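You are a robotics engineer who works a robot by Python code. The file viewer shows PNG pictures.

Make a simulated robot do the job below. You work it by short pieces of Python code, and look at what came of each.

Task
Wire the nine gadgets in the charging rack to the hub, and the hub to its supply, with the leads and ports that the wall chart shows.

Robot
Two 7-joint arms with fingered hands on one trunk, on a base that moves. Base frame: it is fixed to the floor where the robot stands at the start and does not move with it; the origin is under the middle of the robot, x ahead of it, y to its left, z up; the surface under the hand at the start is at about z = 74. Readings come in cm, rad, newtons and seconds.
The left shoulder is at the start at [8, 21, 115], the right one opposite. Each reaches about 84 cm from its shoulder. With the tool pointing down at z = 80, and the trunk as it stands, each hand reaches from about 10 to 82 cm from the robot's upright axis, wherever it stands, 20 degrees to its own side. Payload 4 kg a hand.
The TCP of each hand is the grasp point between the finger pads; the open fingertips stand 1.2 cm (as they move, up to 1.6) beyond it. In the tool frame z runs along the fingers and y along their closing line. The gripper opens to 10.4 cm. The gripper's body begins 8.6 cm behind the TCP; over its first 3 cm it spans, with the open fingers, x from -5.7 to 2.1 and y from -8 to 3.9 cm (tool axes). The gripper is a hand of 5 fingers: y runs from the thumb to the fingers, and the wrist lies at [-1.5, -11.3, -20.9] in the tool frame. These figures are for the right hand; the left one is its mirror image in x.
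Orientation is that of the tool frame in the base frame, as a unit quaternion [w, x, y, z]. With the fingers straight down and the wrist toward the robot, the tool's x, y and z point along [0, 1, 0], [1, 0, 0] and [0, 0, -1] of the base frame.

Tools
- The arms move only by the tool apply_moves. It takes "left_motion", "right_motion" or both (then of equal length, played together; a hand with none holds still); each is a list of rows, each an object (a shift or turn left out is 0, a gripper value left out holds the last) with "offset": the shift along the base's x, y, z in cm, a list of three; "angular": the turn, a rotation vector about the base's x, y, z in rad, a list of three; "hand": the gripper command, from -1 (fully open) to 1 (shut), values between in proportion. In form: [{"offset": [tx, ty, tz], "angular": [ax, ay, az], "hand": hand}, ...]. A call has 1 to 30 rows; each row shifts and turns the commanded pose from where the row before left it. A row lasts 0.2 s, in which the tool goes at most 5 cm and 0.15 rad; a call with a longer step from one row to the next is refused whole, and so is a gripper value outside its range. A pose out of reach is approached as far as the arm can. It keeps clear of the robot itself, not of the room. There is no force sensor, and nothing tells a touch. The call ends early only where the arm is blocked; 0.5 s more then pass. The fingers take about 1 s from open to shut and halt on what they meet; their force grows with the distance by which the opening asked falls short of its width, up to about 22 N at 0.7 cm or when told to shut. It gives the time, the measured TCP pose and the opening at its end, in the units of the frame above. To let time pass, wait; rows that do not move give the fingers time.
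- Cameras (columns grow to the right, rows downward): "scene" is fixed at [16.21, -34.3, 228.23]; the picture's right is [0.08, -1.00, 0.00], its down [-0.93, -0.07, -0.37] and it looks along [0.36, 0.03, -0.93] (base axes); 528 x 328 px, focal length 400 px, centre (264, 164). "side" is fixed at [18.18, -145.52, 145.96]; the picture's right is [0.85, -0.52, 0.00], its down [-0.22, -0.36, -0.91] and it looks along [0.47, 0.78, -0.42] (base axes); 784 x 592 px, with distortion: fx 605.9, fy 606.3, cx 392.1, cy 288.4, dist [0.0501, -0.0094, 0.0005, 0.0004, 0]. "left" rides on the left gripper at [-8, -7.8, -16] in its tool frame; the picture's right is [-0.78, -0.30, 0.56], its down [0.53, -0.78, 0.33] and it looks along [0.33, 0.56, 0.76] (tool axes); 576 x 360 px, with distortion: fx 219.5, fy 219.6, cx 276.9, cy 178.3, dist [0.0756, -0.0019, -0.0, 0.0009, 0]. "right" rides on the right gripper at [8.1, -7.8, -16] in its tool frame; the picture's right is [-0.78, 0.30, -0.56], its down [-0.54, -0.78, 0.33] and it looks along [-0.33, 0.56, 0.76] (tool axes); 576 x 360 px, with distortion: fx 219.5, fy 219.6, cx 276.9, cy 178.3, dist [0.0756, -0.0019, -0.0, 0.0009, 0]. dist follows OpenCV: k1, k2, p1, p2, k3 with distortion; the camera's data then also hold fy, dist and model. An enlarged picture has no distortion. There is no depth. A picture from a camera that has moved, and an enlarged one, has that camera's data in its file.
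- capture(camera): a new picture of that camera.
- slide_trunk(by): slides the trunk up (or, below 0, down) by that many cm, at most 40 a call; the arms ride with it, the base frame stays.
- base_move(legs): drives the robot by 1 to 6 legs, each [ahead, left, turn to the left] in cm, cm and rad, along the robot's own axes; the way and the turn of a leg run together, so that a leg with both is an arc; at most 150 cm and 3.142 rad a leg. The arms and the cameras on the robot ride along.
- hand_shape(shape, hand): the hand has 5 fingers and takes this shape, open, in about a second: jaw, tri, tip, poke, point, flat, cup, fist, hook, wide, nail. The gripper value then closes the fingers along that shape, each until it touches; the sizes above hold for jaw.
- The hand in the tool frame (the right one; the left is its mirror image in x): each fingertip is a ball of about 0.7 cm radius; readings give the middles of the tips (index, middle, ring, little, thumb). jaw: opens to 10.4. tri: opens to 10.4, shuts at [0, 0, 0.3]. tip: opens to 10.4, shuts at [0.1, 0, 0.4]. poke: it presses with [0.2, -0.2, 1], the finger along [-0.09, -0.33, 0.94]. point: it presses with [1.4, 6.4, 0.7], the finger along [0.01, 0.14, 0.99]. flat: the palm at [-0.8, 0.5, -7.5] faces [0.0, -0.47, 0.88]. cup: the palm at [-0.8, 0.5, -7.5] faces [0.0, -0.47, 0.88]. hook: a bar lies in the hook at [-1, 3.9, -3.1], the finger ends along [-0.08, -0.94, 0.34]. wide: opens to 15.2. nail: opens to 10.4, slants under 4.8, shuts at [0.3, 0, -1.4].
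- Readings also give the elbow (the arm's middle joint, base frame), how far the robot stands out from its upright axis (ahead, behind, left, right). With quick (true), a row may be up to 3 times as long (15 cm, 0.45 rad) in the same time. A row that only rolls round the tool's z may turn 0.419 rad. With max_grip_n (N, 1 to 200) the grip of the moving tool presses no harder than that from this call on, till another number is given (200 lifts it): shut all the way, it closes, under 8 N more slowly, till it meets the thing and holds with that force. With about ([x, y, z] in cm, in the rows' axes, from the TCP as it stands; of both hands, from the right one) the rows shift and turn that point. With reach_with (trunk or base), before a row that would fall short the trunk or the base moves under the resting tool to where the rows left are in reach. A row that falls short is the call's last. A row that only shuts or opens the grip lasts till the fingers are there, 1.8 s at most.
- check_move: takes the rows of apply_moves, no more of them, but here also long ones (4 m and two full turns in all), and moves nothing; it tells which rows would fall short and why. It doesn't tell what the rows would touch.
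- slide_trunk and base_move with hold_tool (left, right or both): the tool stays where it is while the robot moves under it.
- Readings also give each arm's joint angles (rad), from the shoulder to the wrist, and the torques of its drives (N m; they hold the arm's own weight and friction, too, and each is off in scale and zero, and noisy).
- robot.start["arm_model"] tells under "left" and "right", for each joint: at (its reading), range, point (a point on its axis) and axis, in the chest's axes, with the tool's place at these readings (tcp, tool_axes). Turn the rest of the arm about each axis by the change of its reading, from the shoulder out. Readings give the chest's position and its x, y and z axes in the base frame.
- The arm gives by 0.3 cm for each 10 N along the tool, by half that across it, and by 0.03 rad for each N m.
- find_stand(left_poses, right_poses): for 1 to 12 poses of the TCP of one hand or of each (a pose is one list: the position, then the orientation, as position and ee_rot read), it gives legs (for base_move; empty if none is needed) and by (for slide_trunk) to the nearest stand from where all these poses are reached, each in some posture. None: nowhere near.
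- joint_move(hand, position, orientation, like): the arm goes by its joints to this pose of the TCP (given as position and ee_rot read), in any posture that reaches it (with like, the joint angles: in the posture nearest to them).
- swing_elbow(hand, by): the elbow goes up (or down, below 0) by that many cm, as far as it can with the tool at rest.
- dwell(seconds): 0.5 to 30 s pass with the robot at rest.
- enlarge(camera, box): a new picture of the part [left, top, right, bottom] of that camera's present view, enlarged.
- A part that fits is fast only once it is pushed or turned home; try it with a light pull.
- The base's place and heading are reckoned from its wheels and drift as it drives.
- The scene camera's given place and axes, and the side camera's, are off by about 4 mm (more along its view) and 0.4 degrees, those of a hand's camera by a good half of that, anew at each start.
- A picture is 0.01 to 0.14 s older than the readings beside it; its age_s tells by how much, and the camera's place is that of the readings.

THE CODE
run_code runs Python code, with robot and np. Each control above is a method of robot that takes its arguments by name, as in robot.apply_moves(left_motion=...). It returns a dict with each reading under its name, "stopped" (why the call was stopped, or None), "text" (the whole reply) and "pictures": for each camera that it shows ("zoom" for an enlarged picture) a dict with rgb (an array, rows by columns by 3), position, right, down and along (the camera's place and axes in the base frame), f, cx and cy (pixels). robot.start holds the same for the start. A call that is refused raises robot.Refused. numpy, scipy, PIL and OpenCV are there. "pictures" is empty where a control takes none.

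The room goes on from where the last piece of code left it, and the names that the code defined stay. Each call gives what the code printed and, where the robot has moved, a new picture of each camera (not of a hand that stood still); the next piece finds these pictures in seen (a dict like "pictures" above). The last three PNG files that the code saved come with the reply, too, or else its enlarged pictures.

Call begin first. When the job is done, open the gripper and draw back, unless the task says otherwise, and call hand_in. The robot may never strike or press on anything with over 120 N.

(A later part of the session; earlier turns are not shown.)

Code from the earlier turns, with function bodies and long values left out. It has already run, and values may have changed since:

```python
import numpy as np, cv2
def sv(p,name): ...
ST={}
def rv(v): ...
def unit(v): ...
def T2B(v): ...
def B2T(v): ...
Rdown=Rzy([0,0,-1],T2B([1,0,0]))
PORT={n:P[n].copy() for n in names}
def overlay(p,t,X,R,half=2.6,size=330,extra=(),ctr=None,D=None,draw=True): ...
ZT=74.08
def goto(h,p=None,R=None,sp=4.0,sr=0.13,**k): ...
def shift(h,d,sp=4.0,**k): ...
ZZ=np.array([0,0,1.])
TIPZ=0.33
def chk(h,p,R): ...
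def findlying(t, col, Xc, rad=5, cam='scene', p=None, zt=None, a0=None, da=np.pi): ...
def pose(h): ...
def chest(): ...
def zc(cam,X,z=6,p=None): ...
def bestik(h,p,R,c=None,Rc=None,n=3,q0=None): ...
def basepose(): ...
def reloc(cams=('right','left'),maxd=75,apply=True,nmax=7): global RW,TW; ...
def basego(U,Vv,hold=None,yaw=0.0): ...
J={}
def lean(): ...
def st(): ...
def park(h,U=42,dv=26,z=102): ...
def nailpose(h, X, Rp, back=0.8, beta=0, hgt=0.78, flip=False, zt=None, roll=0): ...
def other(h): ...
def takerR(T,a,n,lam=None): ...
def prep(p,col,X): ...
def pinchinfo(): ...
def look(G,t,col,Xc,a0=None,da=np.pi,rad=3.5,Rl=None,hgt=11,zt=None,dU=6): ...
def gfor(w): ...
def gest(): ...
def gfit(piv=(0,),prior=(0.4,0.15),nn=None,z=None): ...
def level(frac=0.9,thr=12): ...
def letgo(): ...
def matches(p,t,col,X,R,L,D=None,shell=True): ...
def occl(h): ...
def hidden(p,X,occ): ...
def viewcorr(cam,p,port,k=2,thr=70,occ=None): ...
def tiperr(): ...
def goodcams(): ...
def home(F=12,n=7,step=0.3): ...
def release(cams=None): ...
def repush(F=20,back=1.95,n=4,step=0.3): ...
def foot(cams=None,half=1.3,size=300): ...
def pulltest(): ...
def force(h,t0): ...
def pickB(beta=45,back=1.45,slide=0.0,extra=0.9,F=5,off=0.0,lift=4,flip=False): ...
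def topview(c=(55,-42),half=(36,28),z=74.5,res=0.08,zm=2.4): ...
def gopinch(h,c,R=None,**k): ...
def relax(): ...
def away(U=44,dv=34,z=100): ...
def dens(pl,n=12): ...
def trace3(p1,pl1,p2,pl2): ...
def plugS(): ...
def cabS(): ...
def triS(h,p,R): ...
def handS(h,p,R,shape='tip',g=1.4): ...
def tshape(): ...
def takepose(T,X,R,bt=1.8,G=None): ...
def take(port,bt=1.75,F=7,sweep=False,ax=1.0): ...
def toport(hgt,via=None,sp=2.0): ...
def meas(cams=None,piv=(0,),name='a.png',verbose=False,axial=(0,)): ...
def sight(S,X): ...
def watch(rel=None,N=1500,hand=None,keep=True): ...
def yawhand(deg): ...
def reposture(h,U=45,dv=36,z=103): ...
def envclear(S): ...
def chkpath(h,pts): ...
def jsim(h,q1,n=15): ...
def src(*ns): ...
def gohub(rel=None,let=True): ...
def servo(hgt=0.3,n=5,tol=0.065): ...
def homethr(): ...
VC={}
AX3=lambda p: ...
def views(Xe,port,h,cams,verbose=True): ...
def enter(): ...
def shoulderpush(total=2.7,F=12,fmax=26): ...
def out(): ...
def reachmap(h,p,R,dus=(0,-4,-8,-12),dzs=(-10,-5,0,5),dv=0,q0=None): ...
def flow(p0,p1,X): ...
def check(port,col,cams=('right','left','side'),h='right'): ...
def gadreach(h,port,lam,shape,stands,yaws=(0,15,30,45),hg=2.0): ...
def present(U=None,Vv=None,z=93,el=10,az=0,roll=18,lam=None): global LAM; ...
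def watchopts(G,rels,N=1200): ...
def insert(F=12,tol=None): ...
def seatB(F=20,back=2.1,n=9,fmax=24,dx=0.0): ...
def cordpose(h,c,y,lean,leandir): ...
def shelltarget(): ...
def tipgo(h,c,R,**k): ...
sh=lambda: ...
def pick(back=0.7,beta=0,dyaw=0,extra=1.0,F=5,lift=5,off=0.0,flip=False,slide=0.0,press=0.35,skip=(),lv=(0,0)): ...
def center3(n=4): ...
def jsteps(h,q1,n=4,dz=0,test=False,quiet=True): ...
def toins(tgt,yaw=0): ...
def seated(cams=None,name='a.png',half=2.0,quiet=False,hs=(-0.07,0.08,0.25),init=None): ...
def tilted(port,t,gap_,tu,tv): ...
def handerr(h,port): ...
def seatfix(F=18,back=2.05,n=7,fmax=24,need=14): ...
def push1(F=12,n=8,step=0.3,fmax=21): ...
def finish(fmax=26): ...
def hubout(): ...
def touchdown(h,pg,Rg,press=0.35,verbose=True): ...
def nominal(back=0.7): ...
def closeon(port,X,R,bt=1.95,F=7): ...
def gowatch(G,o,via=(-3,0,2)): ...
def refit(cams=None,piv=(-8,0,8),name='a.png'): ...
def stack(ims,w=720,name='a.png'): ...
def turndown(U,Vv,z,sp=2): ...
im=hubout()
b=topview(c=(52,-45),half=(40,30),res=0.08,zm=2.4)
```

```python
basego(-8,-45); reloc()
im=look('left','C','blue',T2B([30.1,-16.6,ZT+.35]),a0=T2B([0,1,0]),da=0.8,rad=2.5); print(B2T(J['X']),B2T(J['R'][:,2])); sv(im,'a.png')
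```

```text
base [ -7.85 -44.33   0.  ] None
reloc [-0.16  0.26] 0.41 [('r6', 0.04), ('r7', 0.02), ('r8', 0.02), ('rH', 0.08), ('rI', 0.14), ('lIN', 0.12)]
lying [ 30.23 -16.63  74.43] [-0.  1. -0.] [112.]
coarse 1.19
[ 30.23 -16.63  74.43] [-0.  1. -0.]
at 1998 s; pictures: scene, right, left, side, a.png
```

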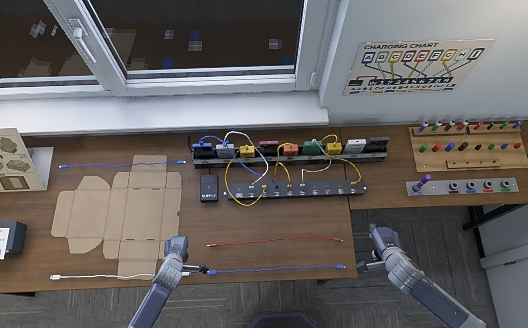

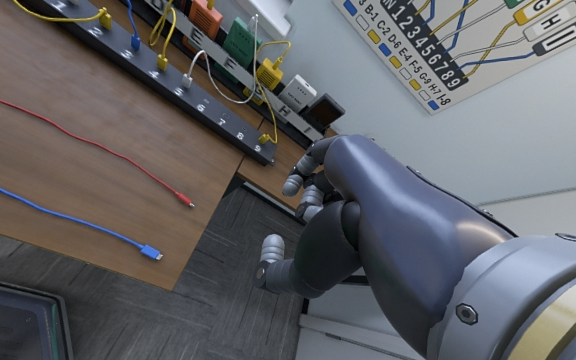

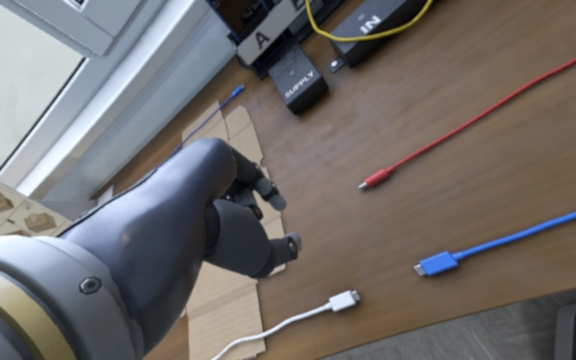

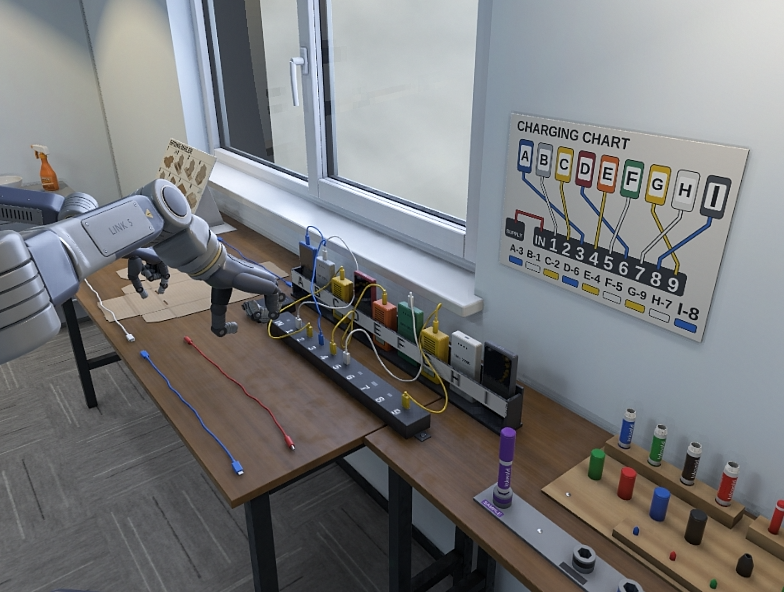

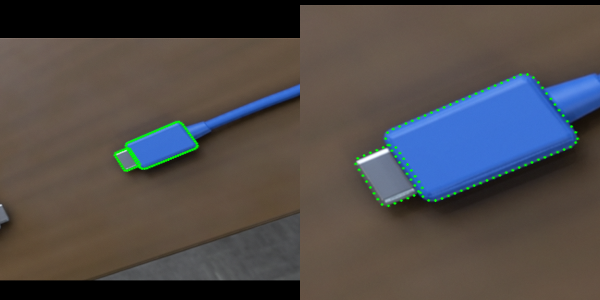

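```python
im=pick(back=0.7,extra=0.8,lv=(2,-1)); ims=[im]
if im is not None and ST['left_opening']>0.5:
    shift('left',T2B([6,-5,6]),sp=2)
    im2=present(U=41.5,Vv=-43,lam=22); ims.append(im2)
stack(ims)
```

```text
clear {'sup': 21.31, 'hub': 22.99, 'rack': 36.11, 'B': 38.57}
corr [ 0.01 -0.    0.  ] [69.]
down [-0.11 -0.05 -0.11] [0.63, 0.79]
opening 0.85 [-0.4, 1.02, -1.4] [-0.32, -1.25, -1.53]
open 0.79 T [1.531, 1.196, -1.768, 2.005, 1.648, -0.742, 2.044]
gfit [69. 49.] [ 41.49 -42.94  92.94] axis [-0.03  1.   -0.07] pinch at [-0.2   0.25 -0.54] off [ 0.09 -0.13]
at 2021 s; pictures: scene, right, left, side, a.png
```

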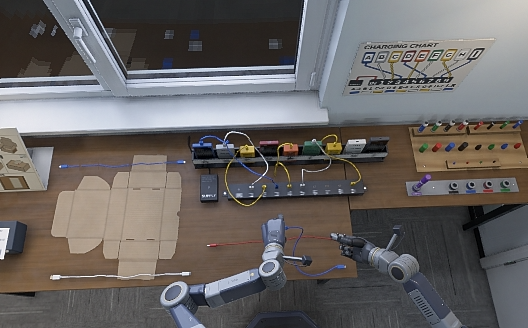

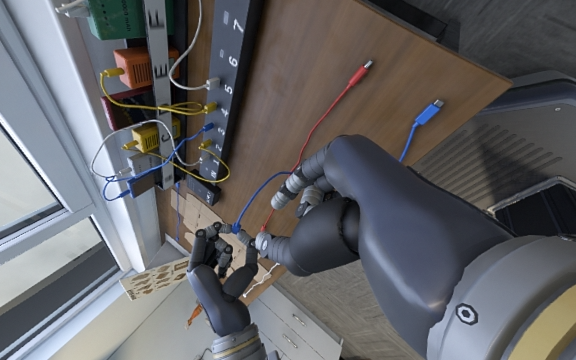

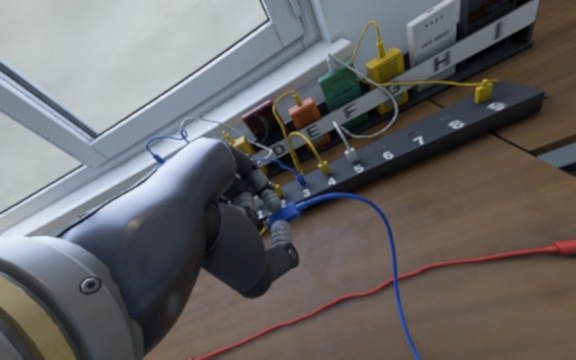

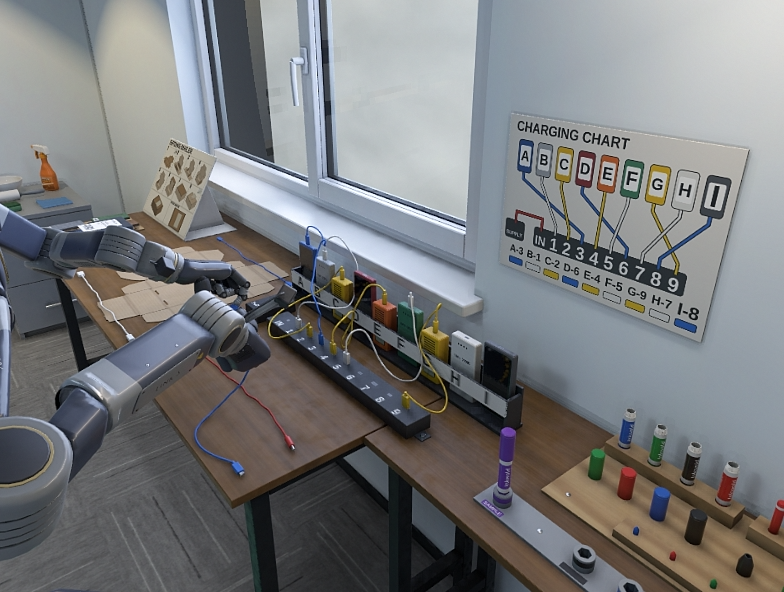

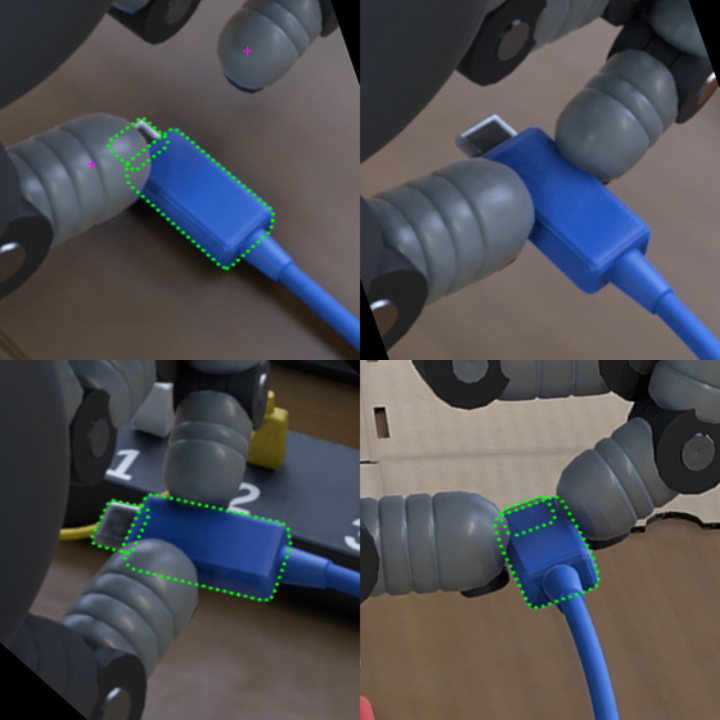

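```python
im=take('6',bt=1.9,sweep=True,ax=1.0)
if im is not None: sv(im,'a.png')
print('h' in J, ST['right_joint angles'])
```

```text
gap 0.51 0.97 every row is in reach
gfit [57. 33.] [ 41.46 -42.92  92.83] axis [-0.04  1.   -0.07] pinch at [-0.19  0.29 -0.66] off [-0.1  0. ]
T 0.19 [[0.11, 0.76, 0.42], [-0.84, -0.27, -5.61]] [-0.02, -0.91, 0.25]
True [1.033, 0.901, -1.733, 1.808, 1.176, -0.621, 2.436]
at 2030 s; pictures: scene, right, side, a.png
```

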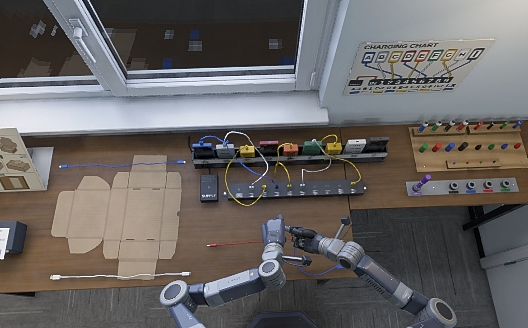

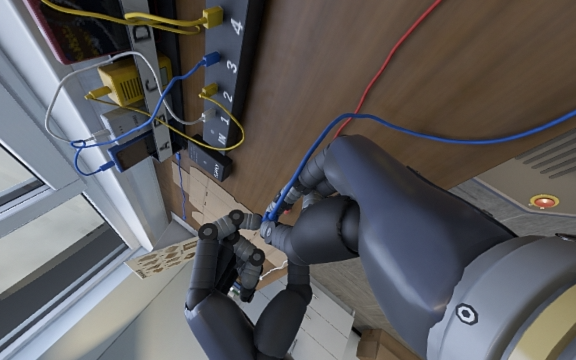

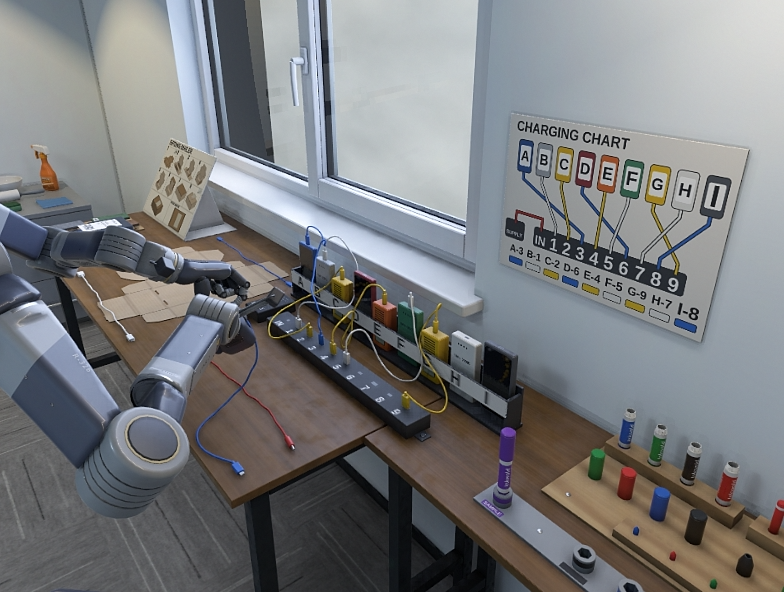

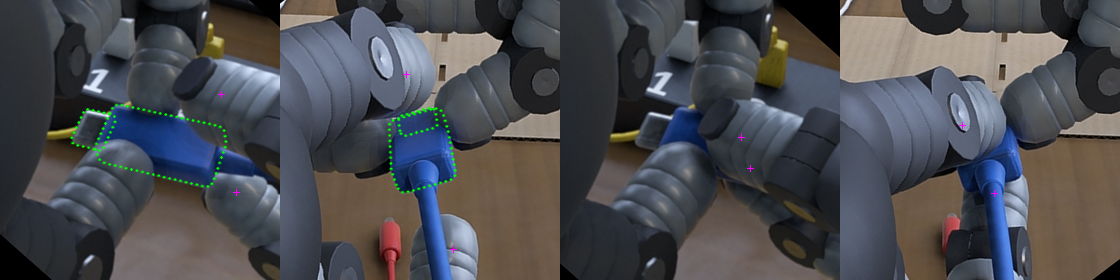

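```python
letgo(); VC.clear(); J['yaw']=0
if turndown(48,-55,92): gohub(let=False); print(ST['right_joint angles'])
```

```text
T open 0.19
[0.798, 1.503, -1.801, 1.669, 1.033, -0.71, 1.271] [ 18.97 -88.64 117.18]
watch cam at [-24.55  19.24  16.47] [  9.88 -17.18  90.92]
  right [('H', [-0.02, -0.05, 0.04], 129)]
  left [('6', [-0.02, -0.12, 0.12], 181)]
[25. 80. 63. 16.] [] lean 22.1 tip-port [-0.07  0.1   1.53] tilt(U,V) [-1.5 -0.1] yaw 2.9
tips tool [0.11, 0.76, 0.42] [-0.02, -0.91, 0.25] in plug [ 0.1  -0.98 -1.79] [ 0.21  0.7  -1.85]
[0.504, 1.271, -1.768, 0.859, 1.539, -0.489, 0.482]
at 2047 s; pictures: scene, right, left, side, a.png
```

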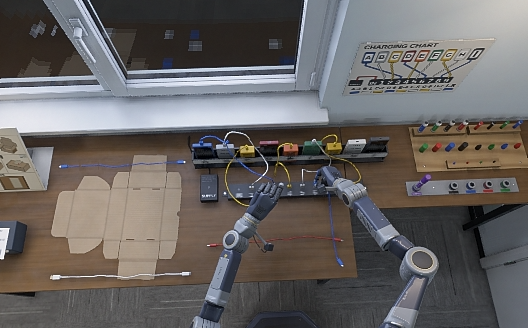

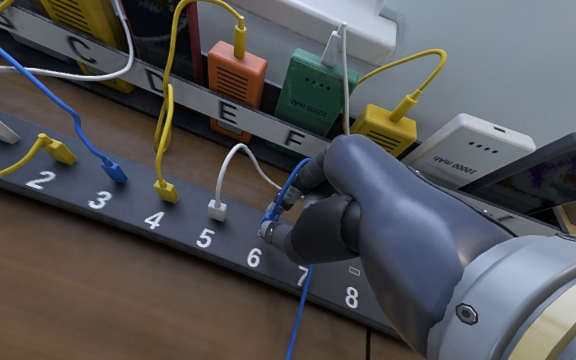

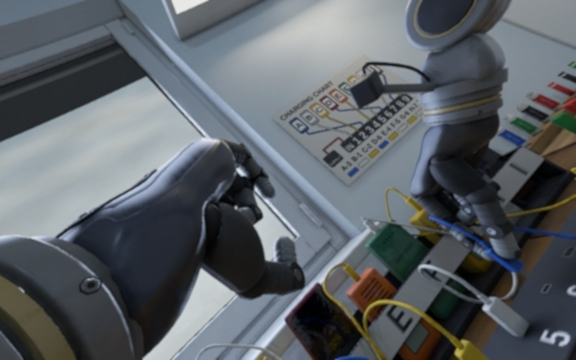

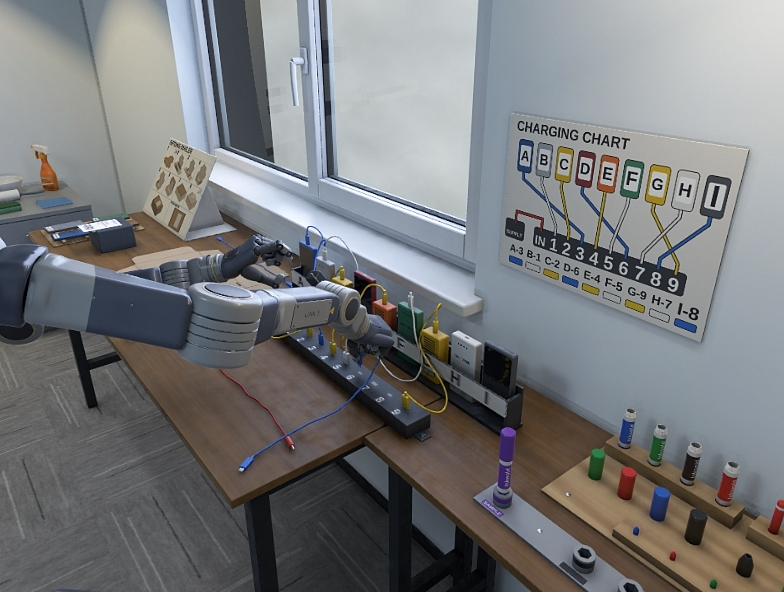

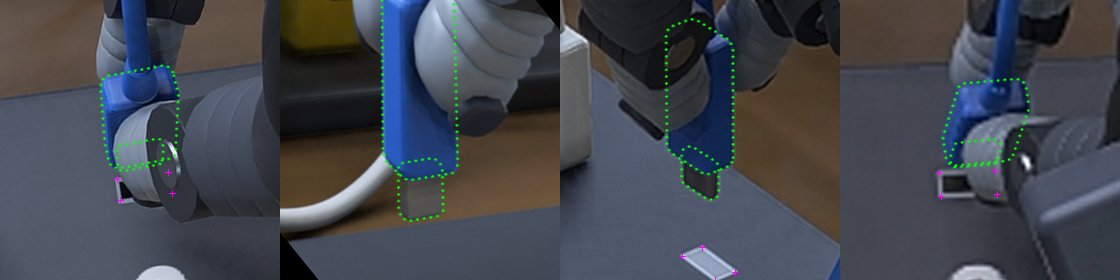

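```python
ok=insert(F=12)
```

```text
[26. 54. 57. 15.] [] lean 22.1 tip-port [-0.06 -0.07  0.32] tilt(U,V) [-1.2  0.4] yaw 0.9
[30. 71. 56. 17.] [] lean 22.2 tip-port [-0.    0.01  0.09] tilt(U,V) [-1.8  1. ] yaw 2.5
[28. 65. 42. 14.] [] lean 22.3 tip-port [ 0.01  0.01 -0.12] tilt(U,V) [-1.6  0.9] yaw 2.2
[28. 60. 40. 16.] [] lean 22.2 tip-port [ 0.    0.01 -0.22] tilt(U,V) [-1.6 -0.2] yaw 1.2
   gap 0.43 f [ 1.2  0.3 -7.3] pinch [ 0.11 -0.11 -1.67]
[29. 59. 36. 16.] [] lean 22.3 tip-port [-0.    0.02 -0.32] tilt(U,V) [-3.1 -0.6] yaw 0.8
   gap 0.33 f [  2.3   1.  -11.2] pinch [ 0.24 -0.07 -1.73]
[27. 49. 27. 16.] [] lean 22.4 tip-port [-0.02  0.03 -0.64] tilt(U,V) [-5.3  0. ] yaw 0.5
   gap 0.01 f [-1.1  0.2 -8.9] pinch [ 0.07  0.02 -1.67]
[26. 47. 28. 17.] [] lean 22.5 tip-port [-0.01  0.04 -0.68] tilt(U,V) [-1.9  0.5] yaw 1.5
   gap -0.03 f [ -1.8  -0.8 -10.7] pinch [ 0.04 -0.06 -1.64]
seated: gap -0.02 [44. 71. 60. 24.] tip-port [-0.04  0.02 -0.67] tilt(U,V) [-2.3  0.2] yaw 0.8
insert True
at 2055 s; pictures: scene, right, side, a.png
```

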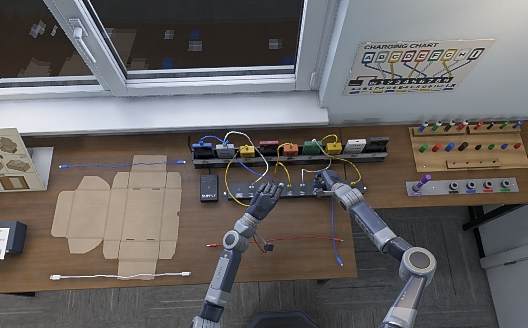

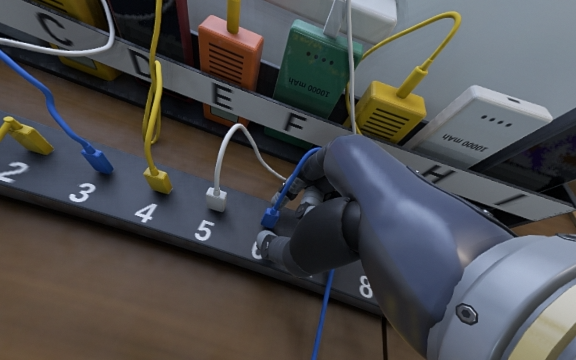

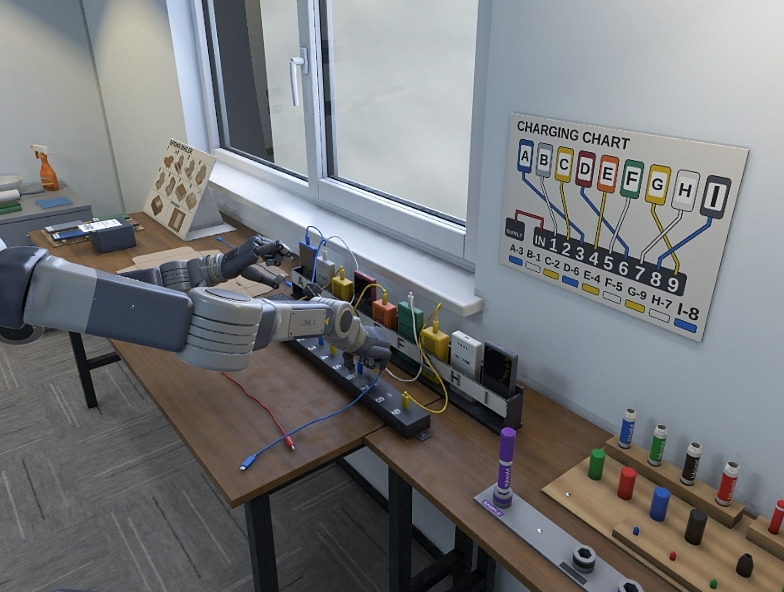

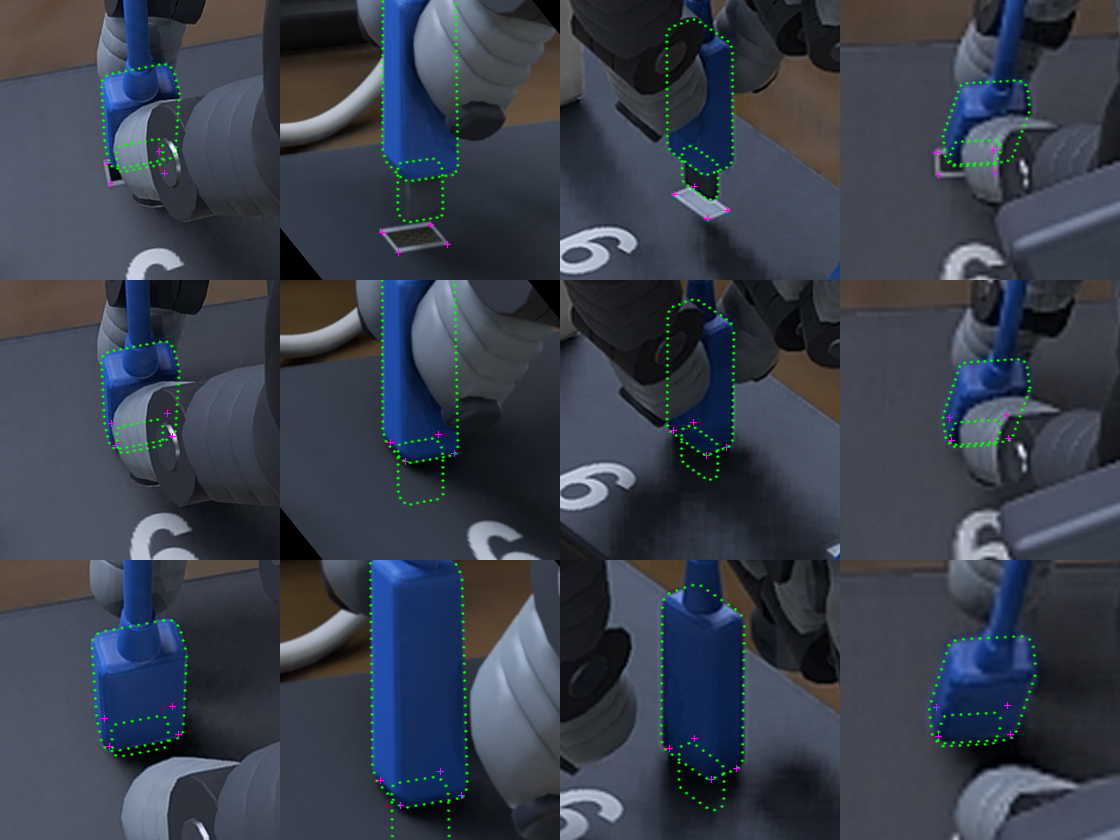

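```python
X=PORT['6']+T2B([2.5,-2,5])
stack([np.hstack([overlay(zc(c,X,z),'C',J['X'],J['R'],half=8,size=380,draw=False,ctr=X) for c,z in(('left',2.5),('right',2),('side',6))])],w=1140)
```

```text
at 2055 s; pictures: a.png
```

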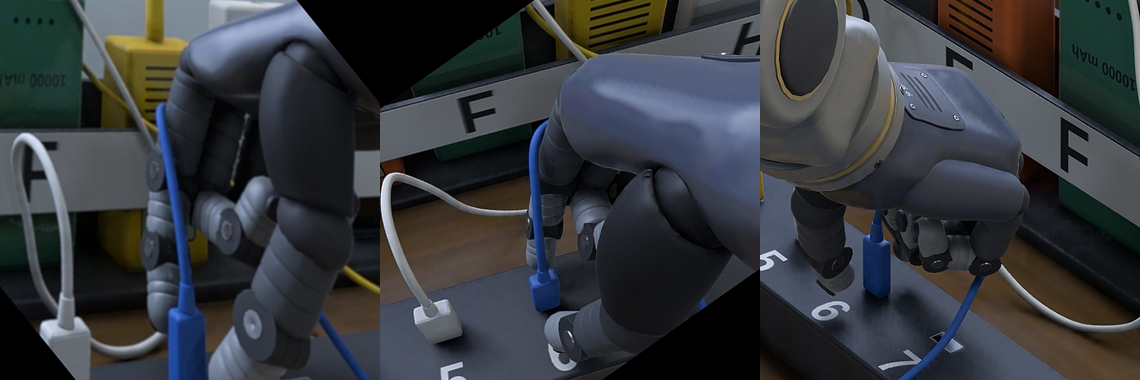

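```python
im=hubout(); sv(im,'a.png')
shift('left',T2B([-8,6,6]),sp=3); park('left',U=38,dv=22); park('right',U=38,dv=34); print(ST['left_joint angles'],ST['right_joint angles'])
b=topview(c=(47,-58),half=(20,24),res=0.06,zm=3.2); sv(b,'b.png')
s,X,a_=findlying('C','blue',T2B([32,-66,ZT]),4); print(s,B2T(X),B2T(a_))
```

```text
seated: gap -0.03 [45. 76. 61. 30.] tip-port [-0.03  0.02 -0.68] tilt(U,V) [-2.2  0.2] yaw 1.1
[1.138, 1.768, -1.504, 2.077, 1.222, -1.175, 1.061] [1.503, 1.81, -1.555, 1.943, 1.478, -0.925, 0.555]
1.1458312 [ 31.47 -66.02  74.5 ] [-0.91 -0.41  0.  ]
at 2066 s; pictures: scene, right, left, side, a.png, b.png
```

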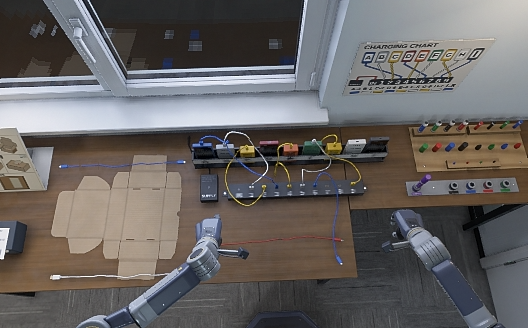

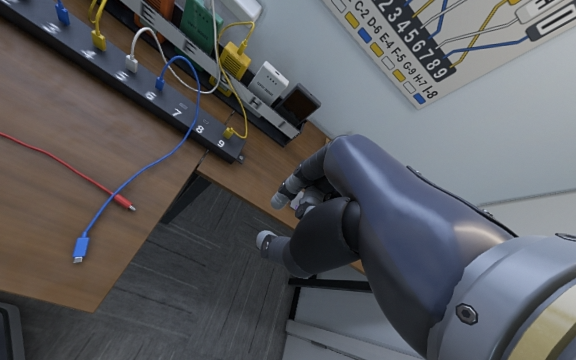

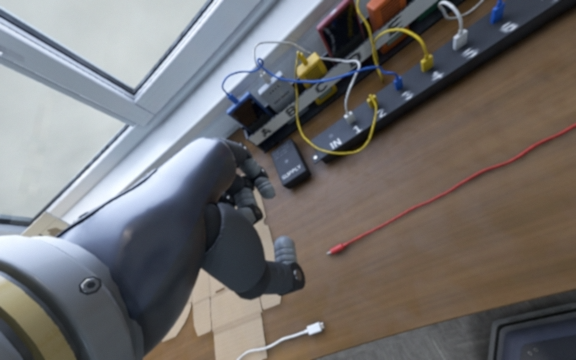

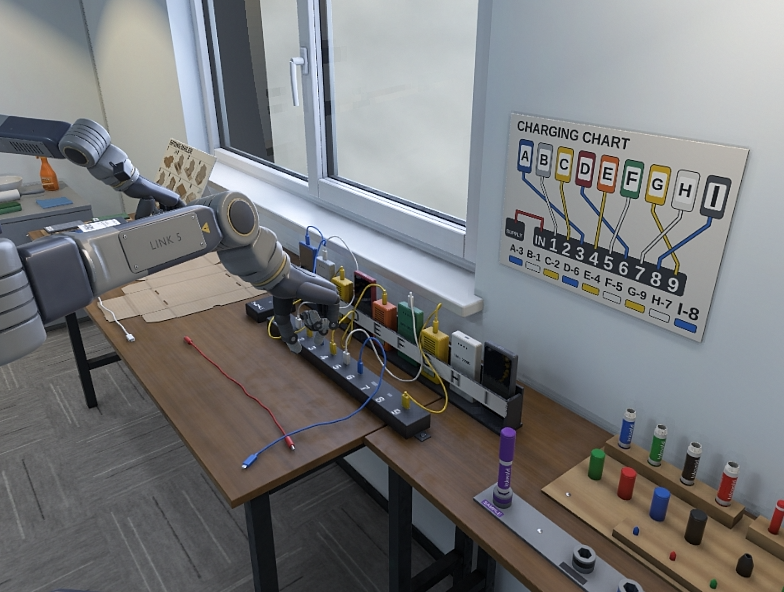

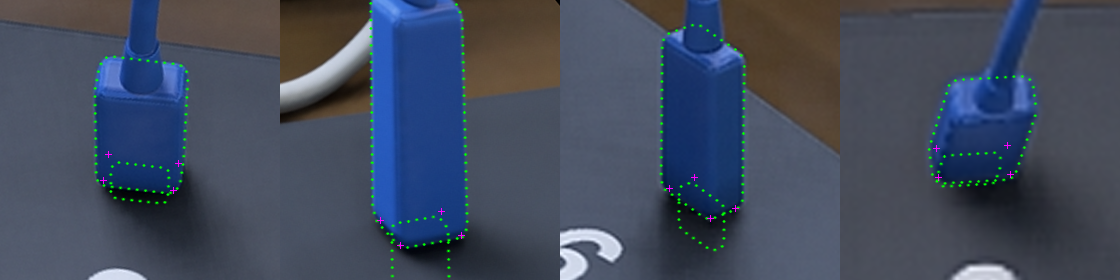

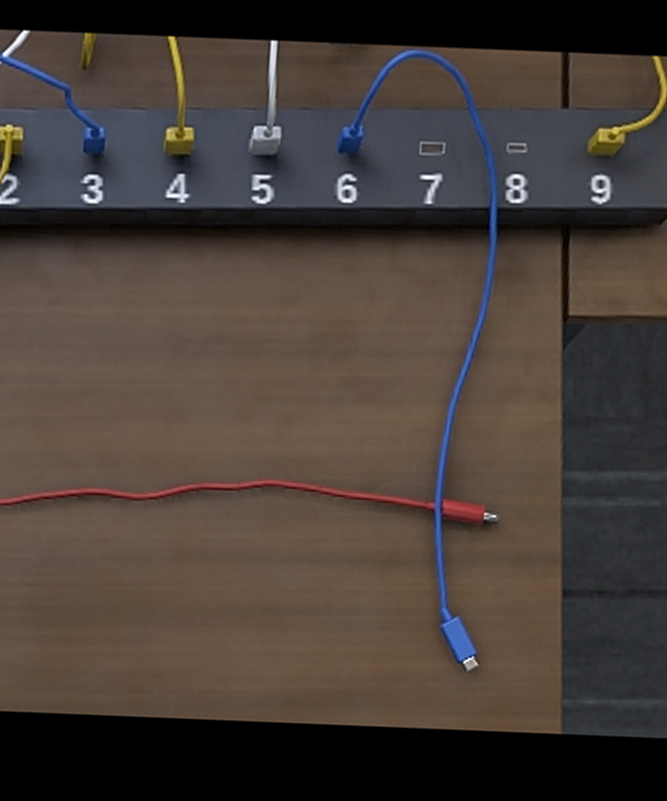

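```python
def pickreach(G,X,a,stands,flip=False):
    c,Rc=chest(); u,v,_=basepose(); x=unit(np.cross(ZZ,a)); Rp=np.c_[x,np.cross(a,x),a]; pg,Rg=nailpose(G,np.array(X,float),Rp,back=0.7,flip=flip)
    for U,Vv in stands:
        r=[bestik(G,pg+[0,0,dz],Rg,c+T2B([U-u,Vv-v,0]),Rc,n=2) for dz in(0,8)]; print((U,Vv),[round(x[0],2) for x in r],np.round(r[0][1],2))
    return pg,Rg
pg,Rg=pickreach('right',X,a_,[(-8,-44),(-8,-35),(-8,-25),(-14,-44),(-14,-30),(-2,-25)])
print(chk('right',pg+[0,0,6],Rg))
```

```text
(-8, -44) [0.56, 0.12] [ 1.31 -0.25 -1.41  1.71 -0.86 -1.44  1.24]
(-8, -35) [0.65, 0.33] [ 1.06 -0.12 -0.96  1.75 -0.66 -1.36  1.07]
(-8, -25) [0.77, 0.49] [ 1.01  0.   -0.63  1.69 -0.46 -1.24  0.83]
(-14, -44) [0.35, 0.14] [ 0.42  0.24 -0.84  1.51 -0.47 -1.66  1.52]
(-14, -30) [0.61, 0.36] [ 0.86  0.21 -0.82  1.54 -0.43 -1.4   1.14]
(-2, -25) [0.71, 0.51] [ 1.05 -0.22 -0.47  1.85 -0.46 -1.12  0.63]
every row is in reach
at 2066 s; pictures: scene, side
```

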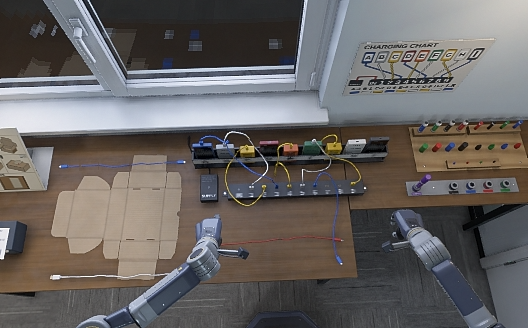

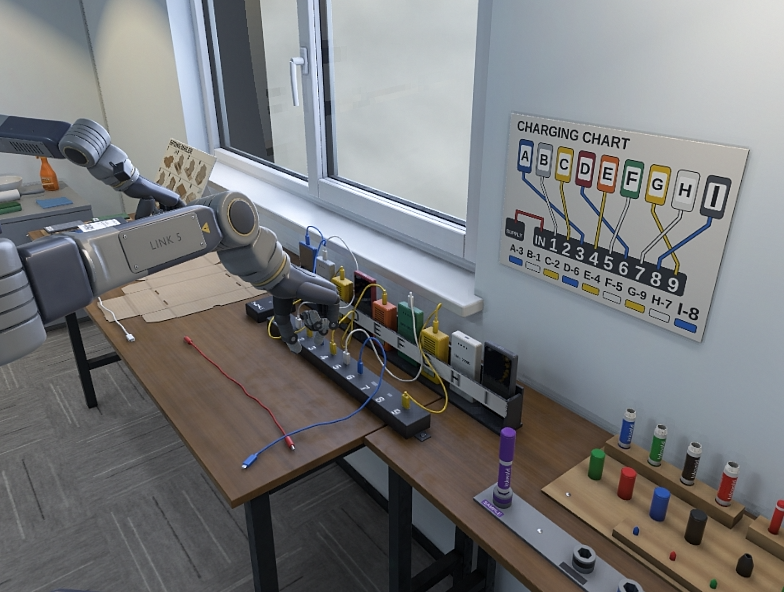

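```python
basego(-8,-28); reloc()
im=look('right','C','blue',T2B([31.5,-66,ZT+.35]),a0=T2B([-0.91,-0.41,0]),da=0.6,rad=2.0,Rl=rv([0,0,-0.5])@Rdown,dU=3); print(B2T(J['X']),B2T(J['R'][:,2]),ST['right_joint angles']); ims=[im]
ims.append(pick(back=0.7,extra=0.8,lv=(3,0))); stack(ims)
```

```text
base [ -7.85 -28.28   0.  ] None
reloc [-0.14  0.2 ] 0.29 [('rIN', 0.23), ('rH', 0.11), ('lSUP', 0.04), ('lIN', 0.02)]
lying [ 31.28 -66.19  74.43] [-0.9  -0.44 -0.  ] [116.]
coarse 1.17
[ 31.28 -66.19  74.43] [-0.9  -0.44 -0.  ] [1.613, 1.464, -1.969, 1.845, 0.731, -0.841, 1.127]
clear {'hub': 22.97, 'marker': 29.4, 'rack': 35.07, 'E': 35.9}
corr [ 0.08 -0.12  0.  ] [72.]
down [-0.21 -0.13 -0.2 ] [0.59, 0.74]
opening 0.86 [0.38, 1.06, -1.42] [0.18, -1.35, -1.59]
at 2083 s; pictures: scene, right, left, side, a.png
```

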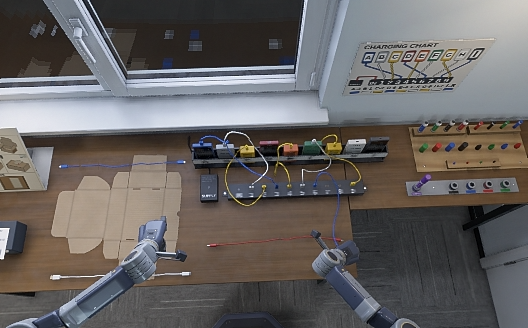

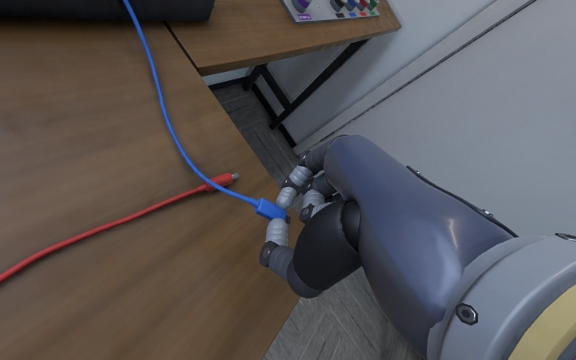

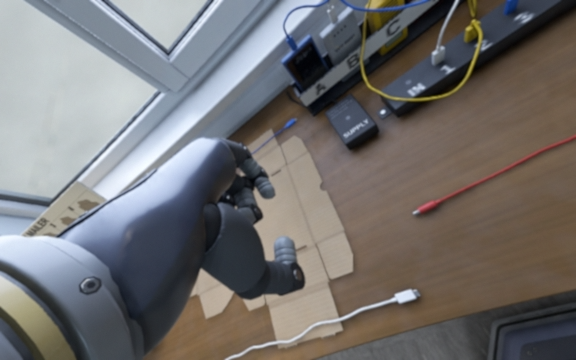

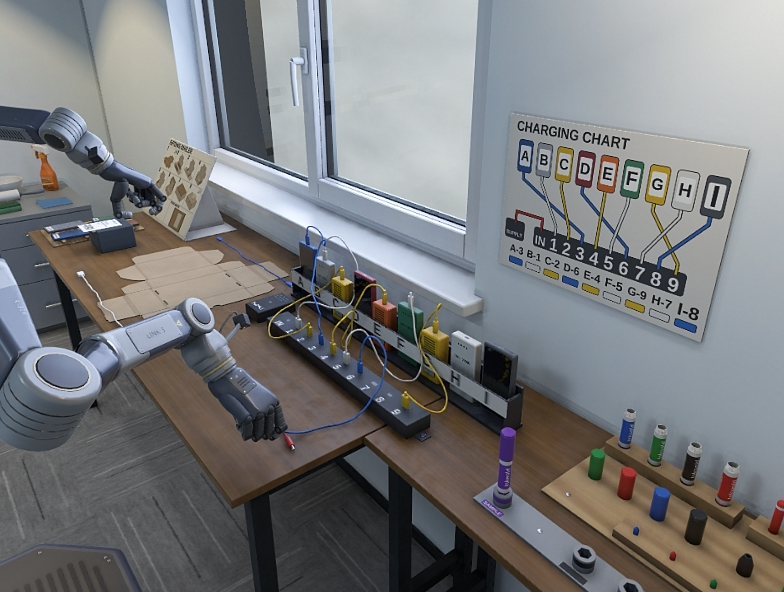

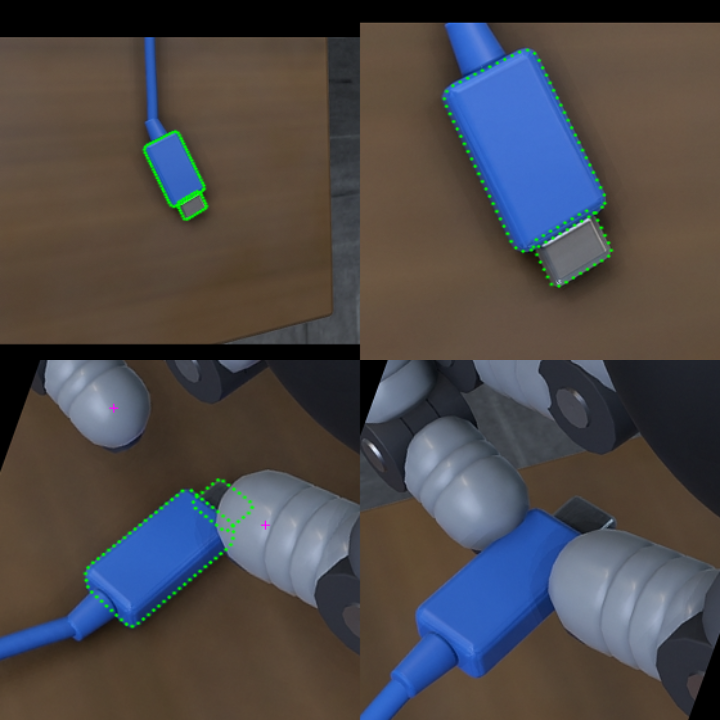

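```python
goto('right',T2B([42,-63,88]),rv([0,0,-0.45])@Rdown,sp=2,sr=0.1)
basego(1,-53,hold='right'); reloc(); print(ST['right_joint angles'],ST['left_joint angles'],B2T(pose('right')[0]),B2T(pose('left')[0]))
im2=present(U=49,Vv=-55,lam=18); stack([im2])
```

```text
base [  0.77 -52.9    0.  ] None
reloc [0.2  0.07] 0.12 [('r7', 0.03), ('r8', 0.06), ('l7', 0.22), ('lD', 0.14)]
[0.51, 1.185, -1.758, 2.035, 0.545, -1.843, 1.925] [1.141, 1.77, -1.503, 2.08, 1.222, -1.176, 1.065] [ 41.82 -62.72  87.93] [ 46.6  -30.99 101.95]
open 0.79 T [1.492, 1.11, -1.639, 1.977, 1.641, -0.934, 2.005]
gfit [40. 29.] [ 49.17 -54.65  93.12] axis [ 0.07 -0.99 -0.08] pinch at [-0.12  0.35 -0.24] off [ 0.01 -0.2 ]
at 2103 s; pictures: scene, right, left, side, a.png
```

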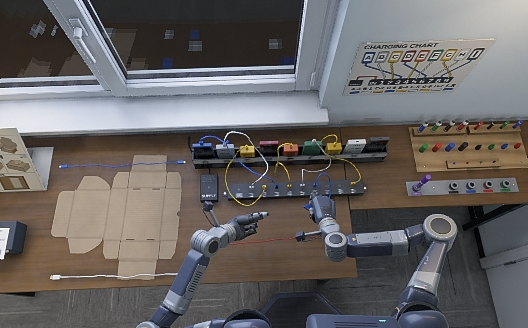

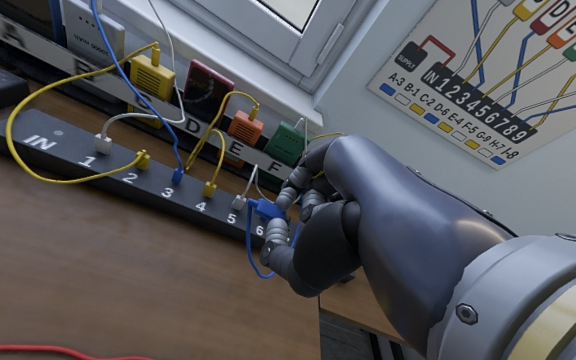

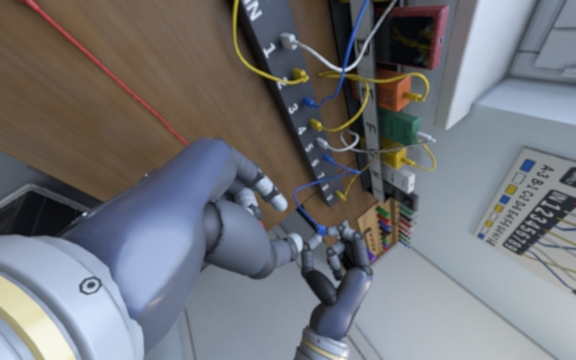

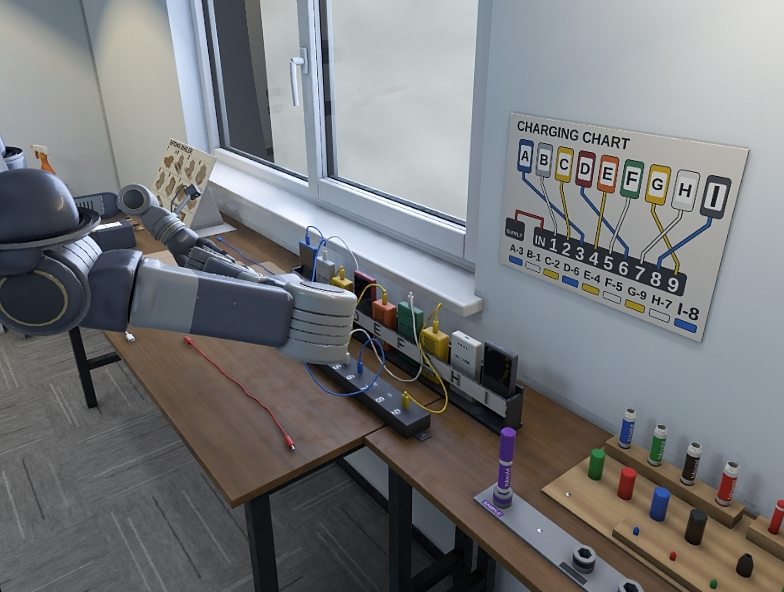

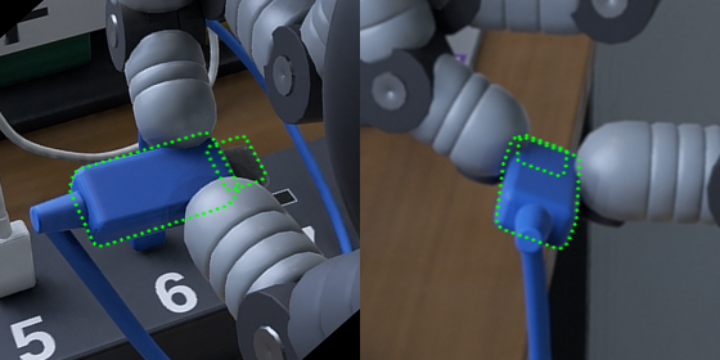

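```python
def takepose(T,X,R,bt=1.8,G=None):
    a=R[:,2]; zG=-pose(other(T))[1][:,2]
    n=R[:,1]*np.sign(R[:,1]@zG) if J['t']!='B' else unit(np.cross(a,pose(other(T))[1][:,1])); n=n*np.sign(n@zG)
    RTk=takerR(T,a,n); loc=[0.05*(1 if T=='right' else -1),-0.05,TIPZ] if J['t']!='B' else [0,0.1,0.35]
    if T=='left': loc=np.array(loc)+[-0.27,0,0]
    return X-bt*a-RTk@loc,RTk
im=take('D',bt=1.85,sweep=True,ax=0.7)
if im is not None: sv(im,'a.png')
print('h' in J, ST['left_joint angles'])
```

```text
gap 0.5 0.47 every row is in reach
gfit [34. 31.] [ 49.07 -54.73  92.96] axis [-0.02 -1.   -0.07] pinch at [-0.18  0.35 -0.29] off [-0.03 -0.33]
T 0.01 [[-0.14, 0.6, 0.47], [0.73, -0.4, -5.55]] [0.11, -1.13, 0.41]
True [1.065, 0.716, -1.606, 1.826, 1.154, -0.817, 2.239]
at 2111 s; pictures: scene, left, side, a.png
```

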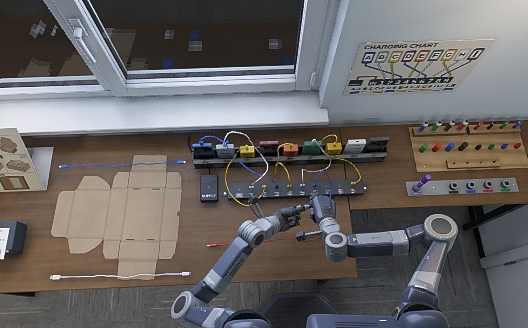

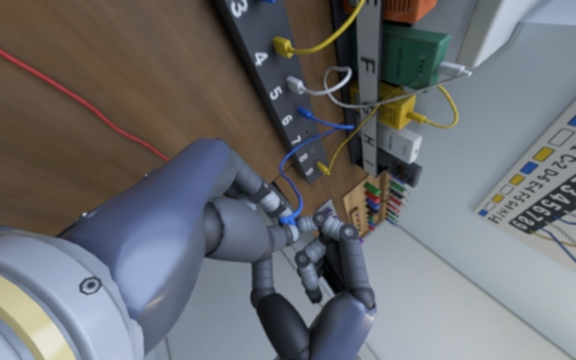

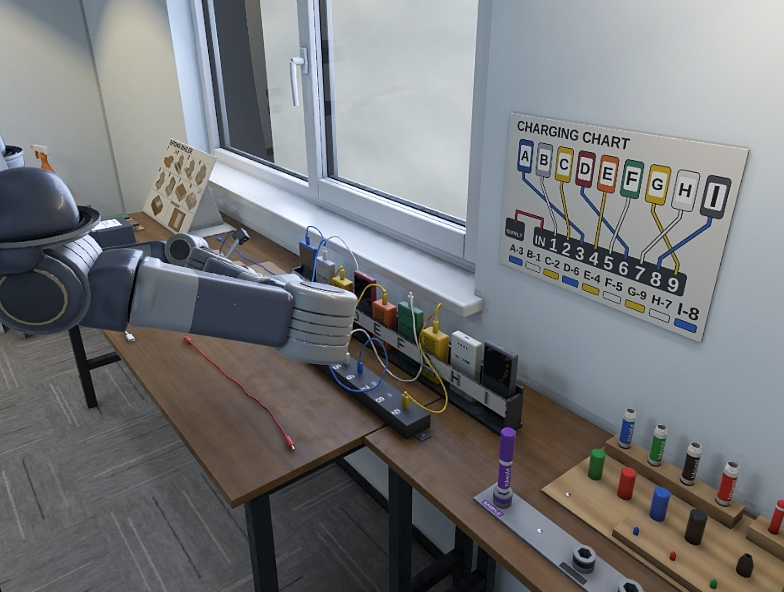

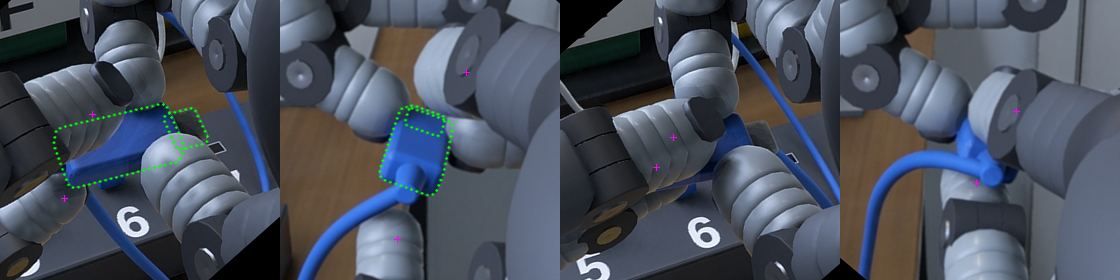

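```python
letgo(); VC.clear(); J['yaw']=0; shift('right',T2B([-6,-6,4]),sp=3)
if turndown(54,-49,102):
    print(toport(9,via=[-8,-2,1]),toport(8),toport(3.5,sp=1)); print(ST['left_joint angles'],B2T(ST['left_elbow']),lean())
    obs=watchopts('right',[[-30,-8,9],[-28,-14,10],[-16,-26,8],[-22,-22,6]])
```

```text
T open 0.01
[0.616, 1.59, -1.482, 1.759, 1.1, -1.147, 1.342] [ 33.15 -13.94 119.33]
True True True
[0.312, 1.445, -1.386, 0.668, 1.386, -0.876, 0.435] [ 37.08 -21.71 114.83] 17.8
[-30, -8, 9] 25 sight 4.3 tcp [ 58.01 -58.3   93.73] [ 0.51  0.43 -1.51  1.52 -1.36 -1.18  1.76] clear 3.2
[-28, -14, 10] 25 sight 3.1 tcp [ 66.33 -55.52 106.12] [ 0.64  1.2  -1.58  1.62 -0.44 -0.52  1.17] clear 5.9
[-16, -26, 8] 25 sight 2.2 tcp [ 75.39 -61.95 103.73] [ 0.45  0.92 -0.81  0.96 -0.9   0.62  0.74] clear 4.1
[-22, -22, 6] 25 sight 2.1 tcp [ 70.86 -59.55 104.19] [ 0.32  0.72 -0.58  0.91 -0.44  0.82  0.86] clear 2.6
at 2128 s; pictures: scene, right, left, side
```

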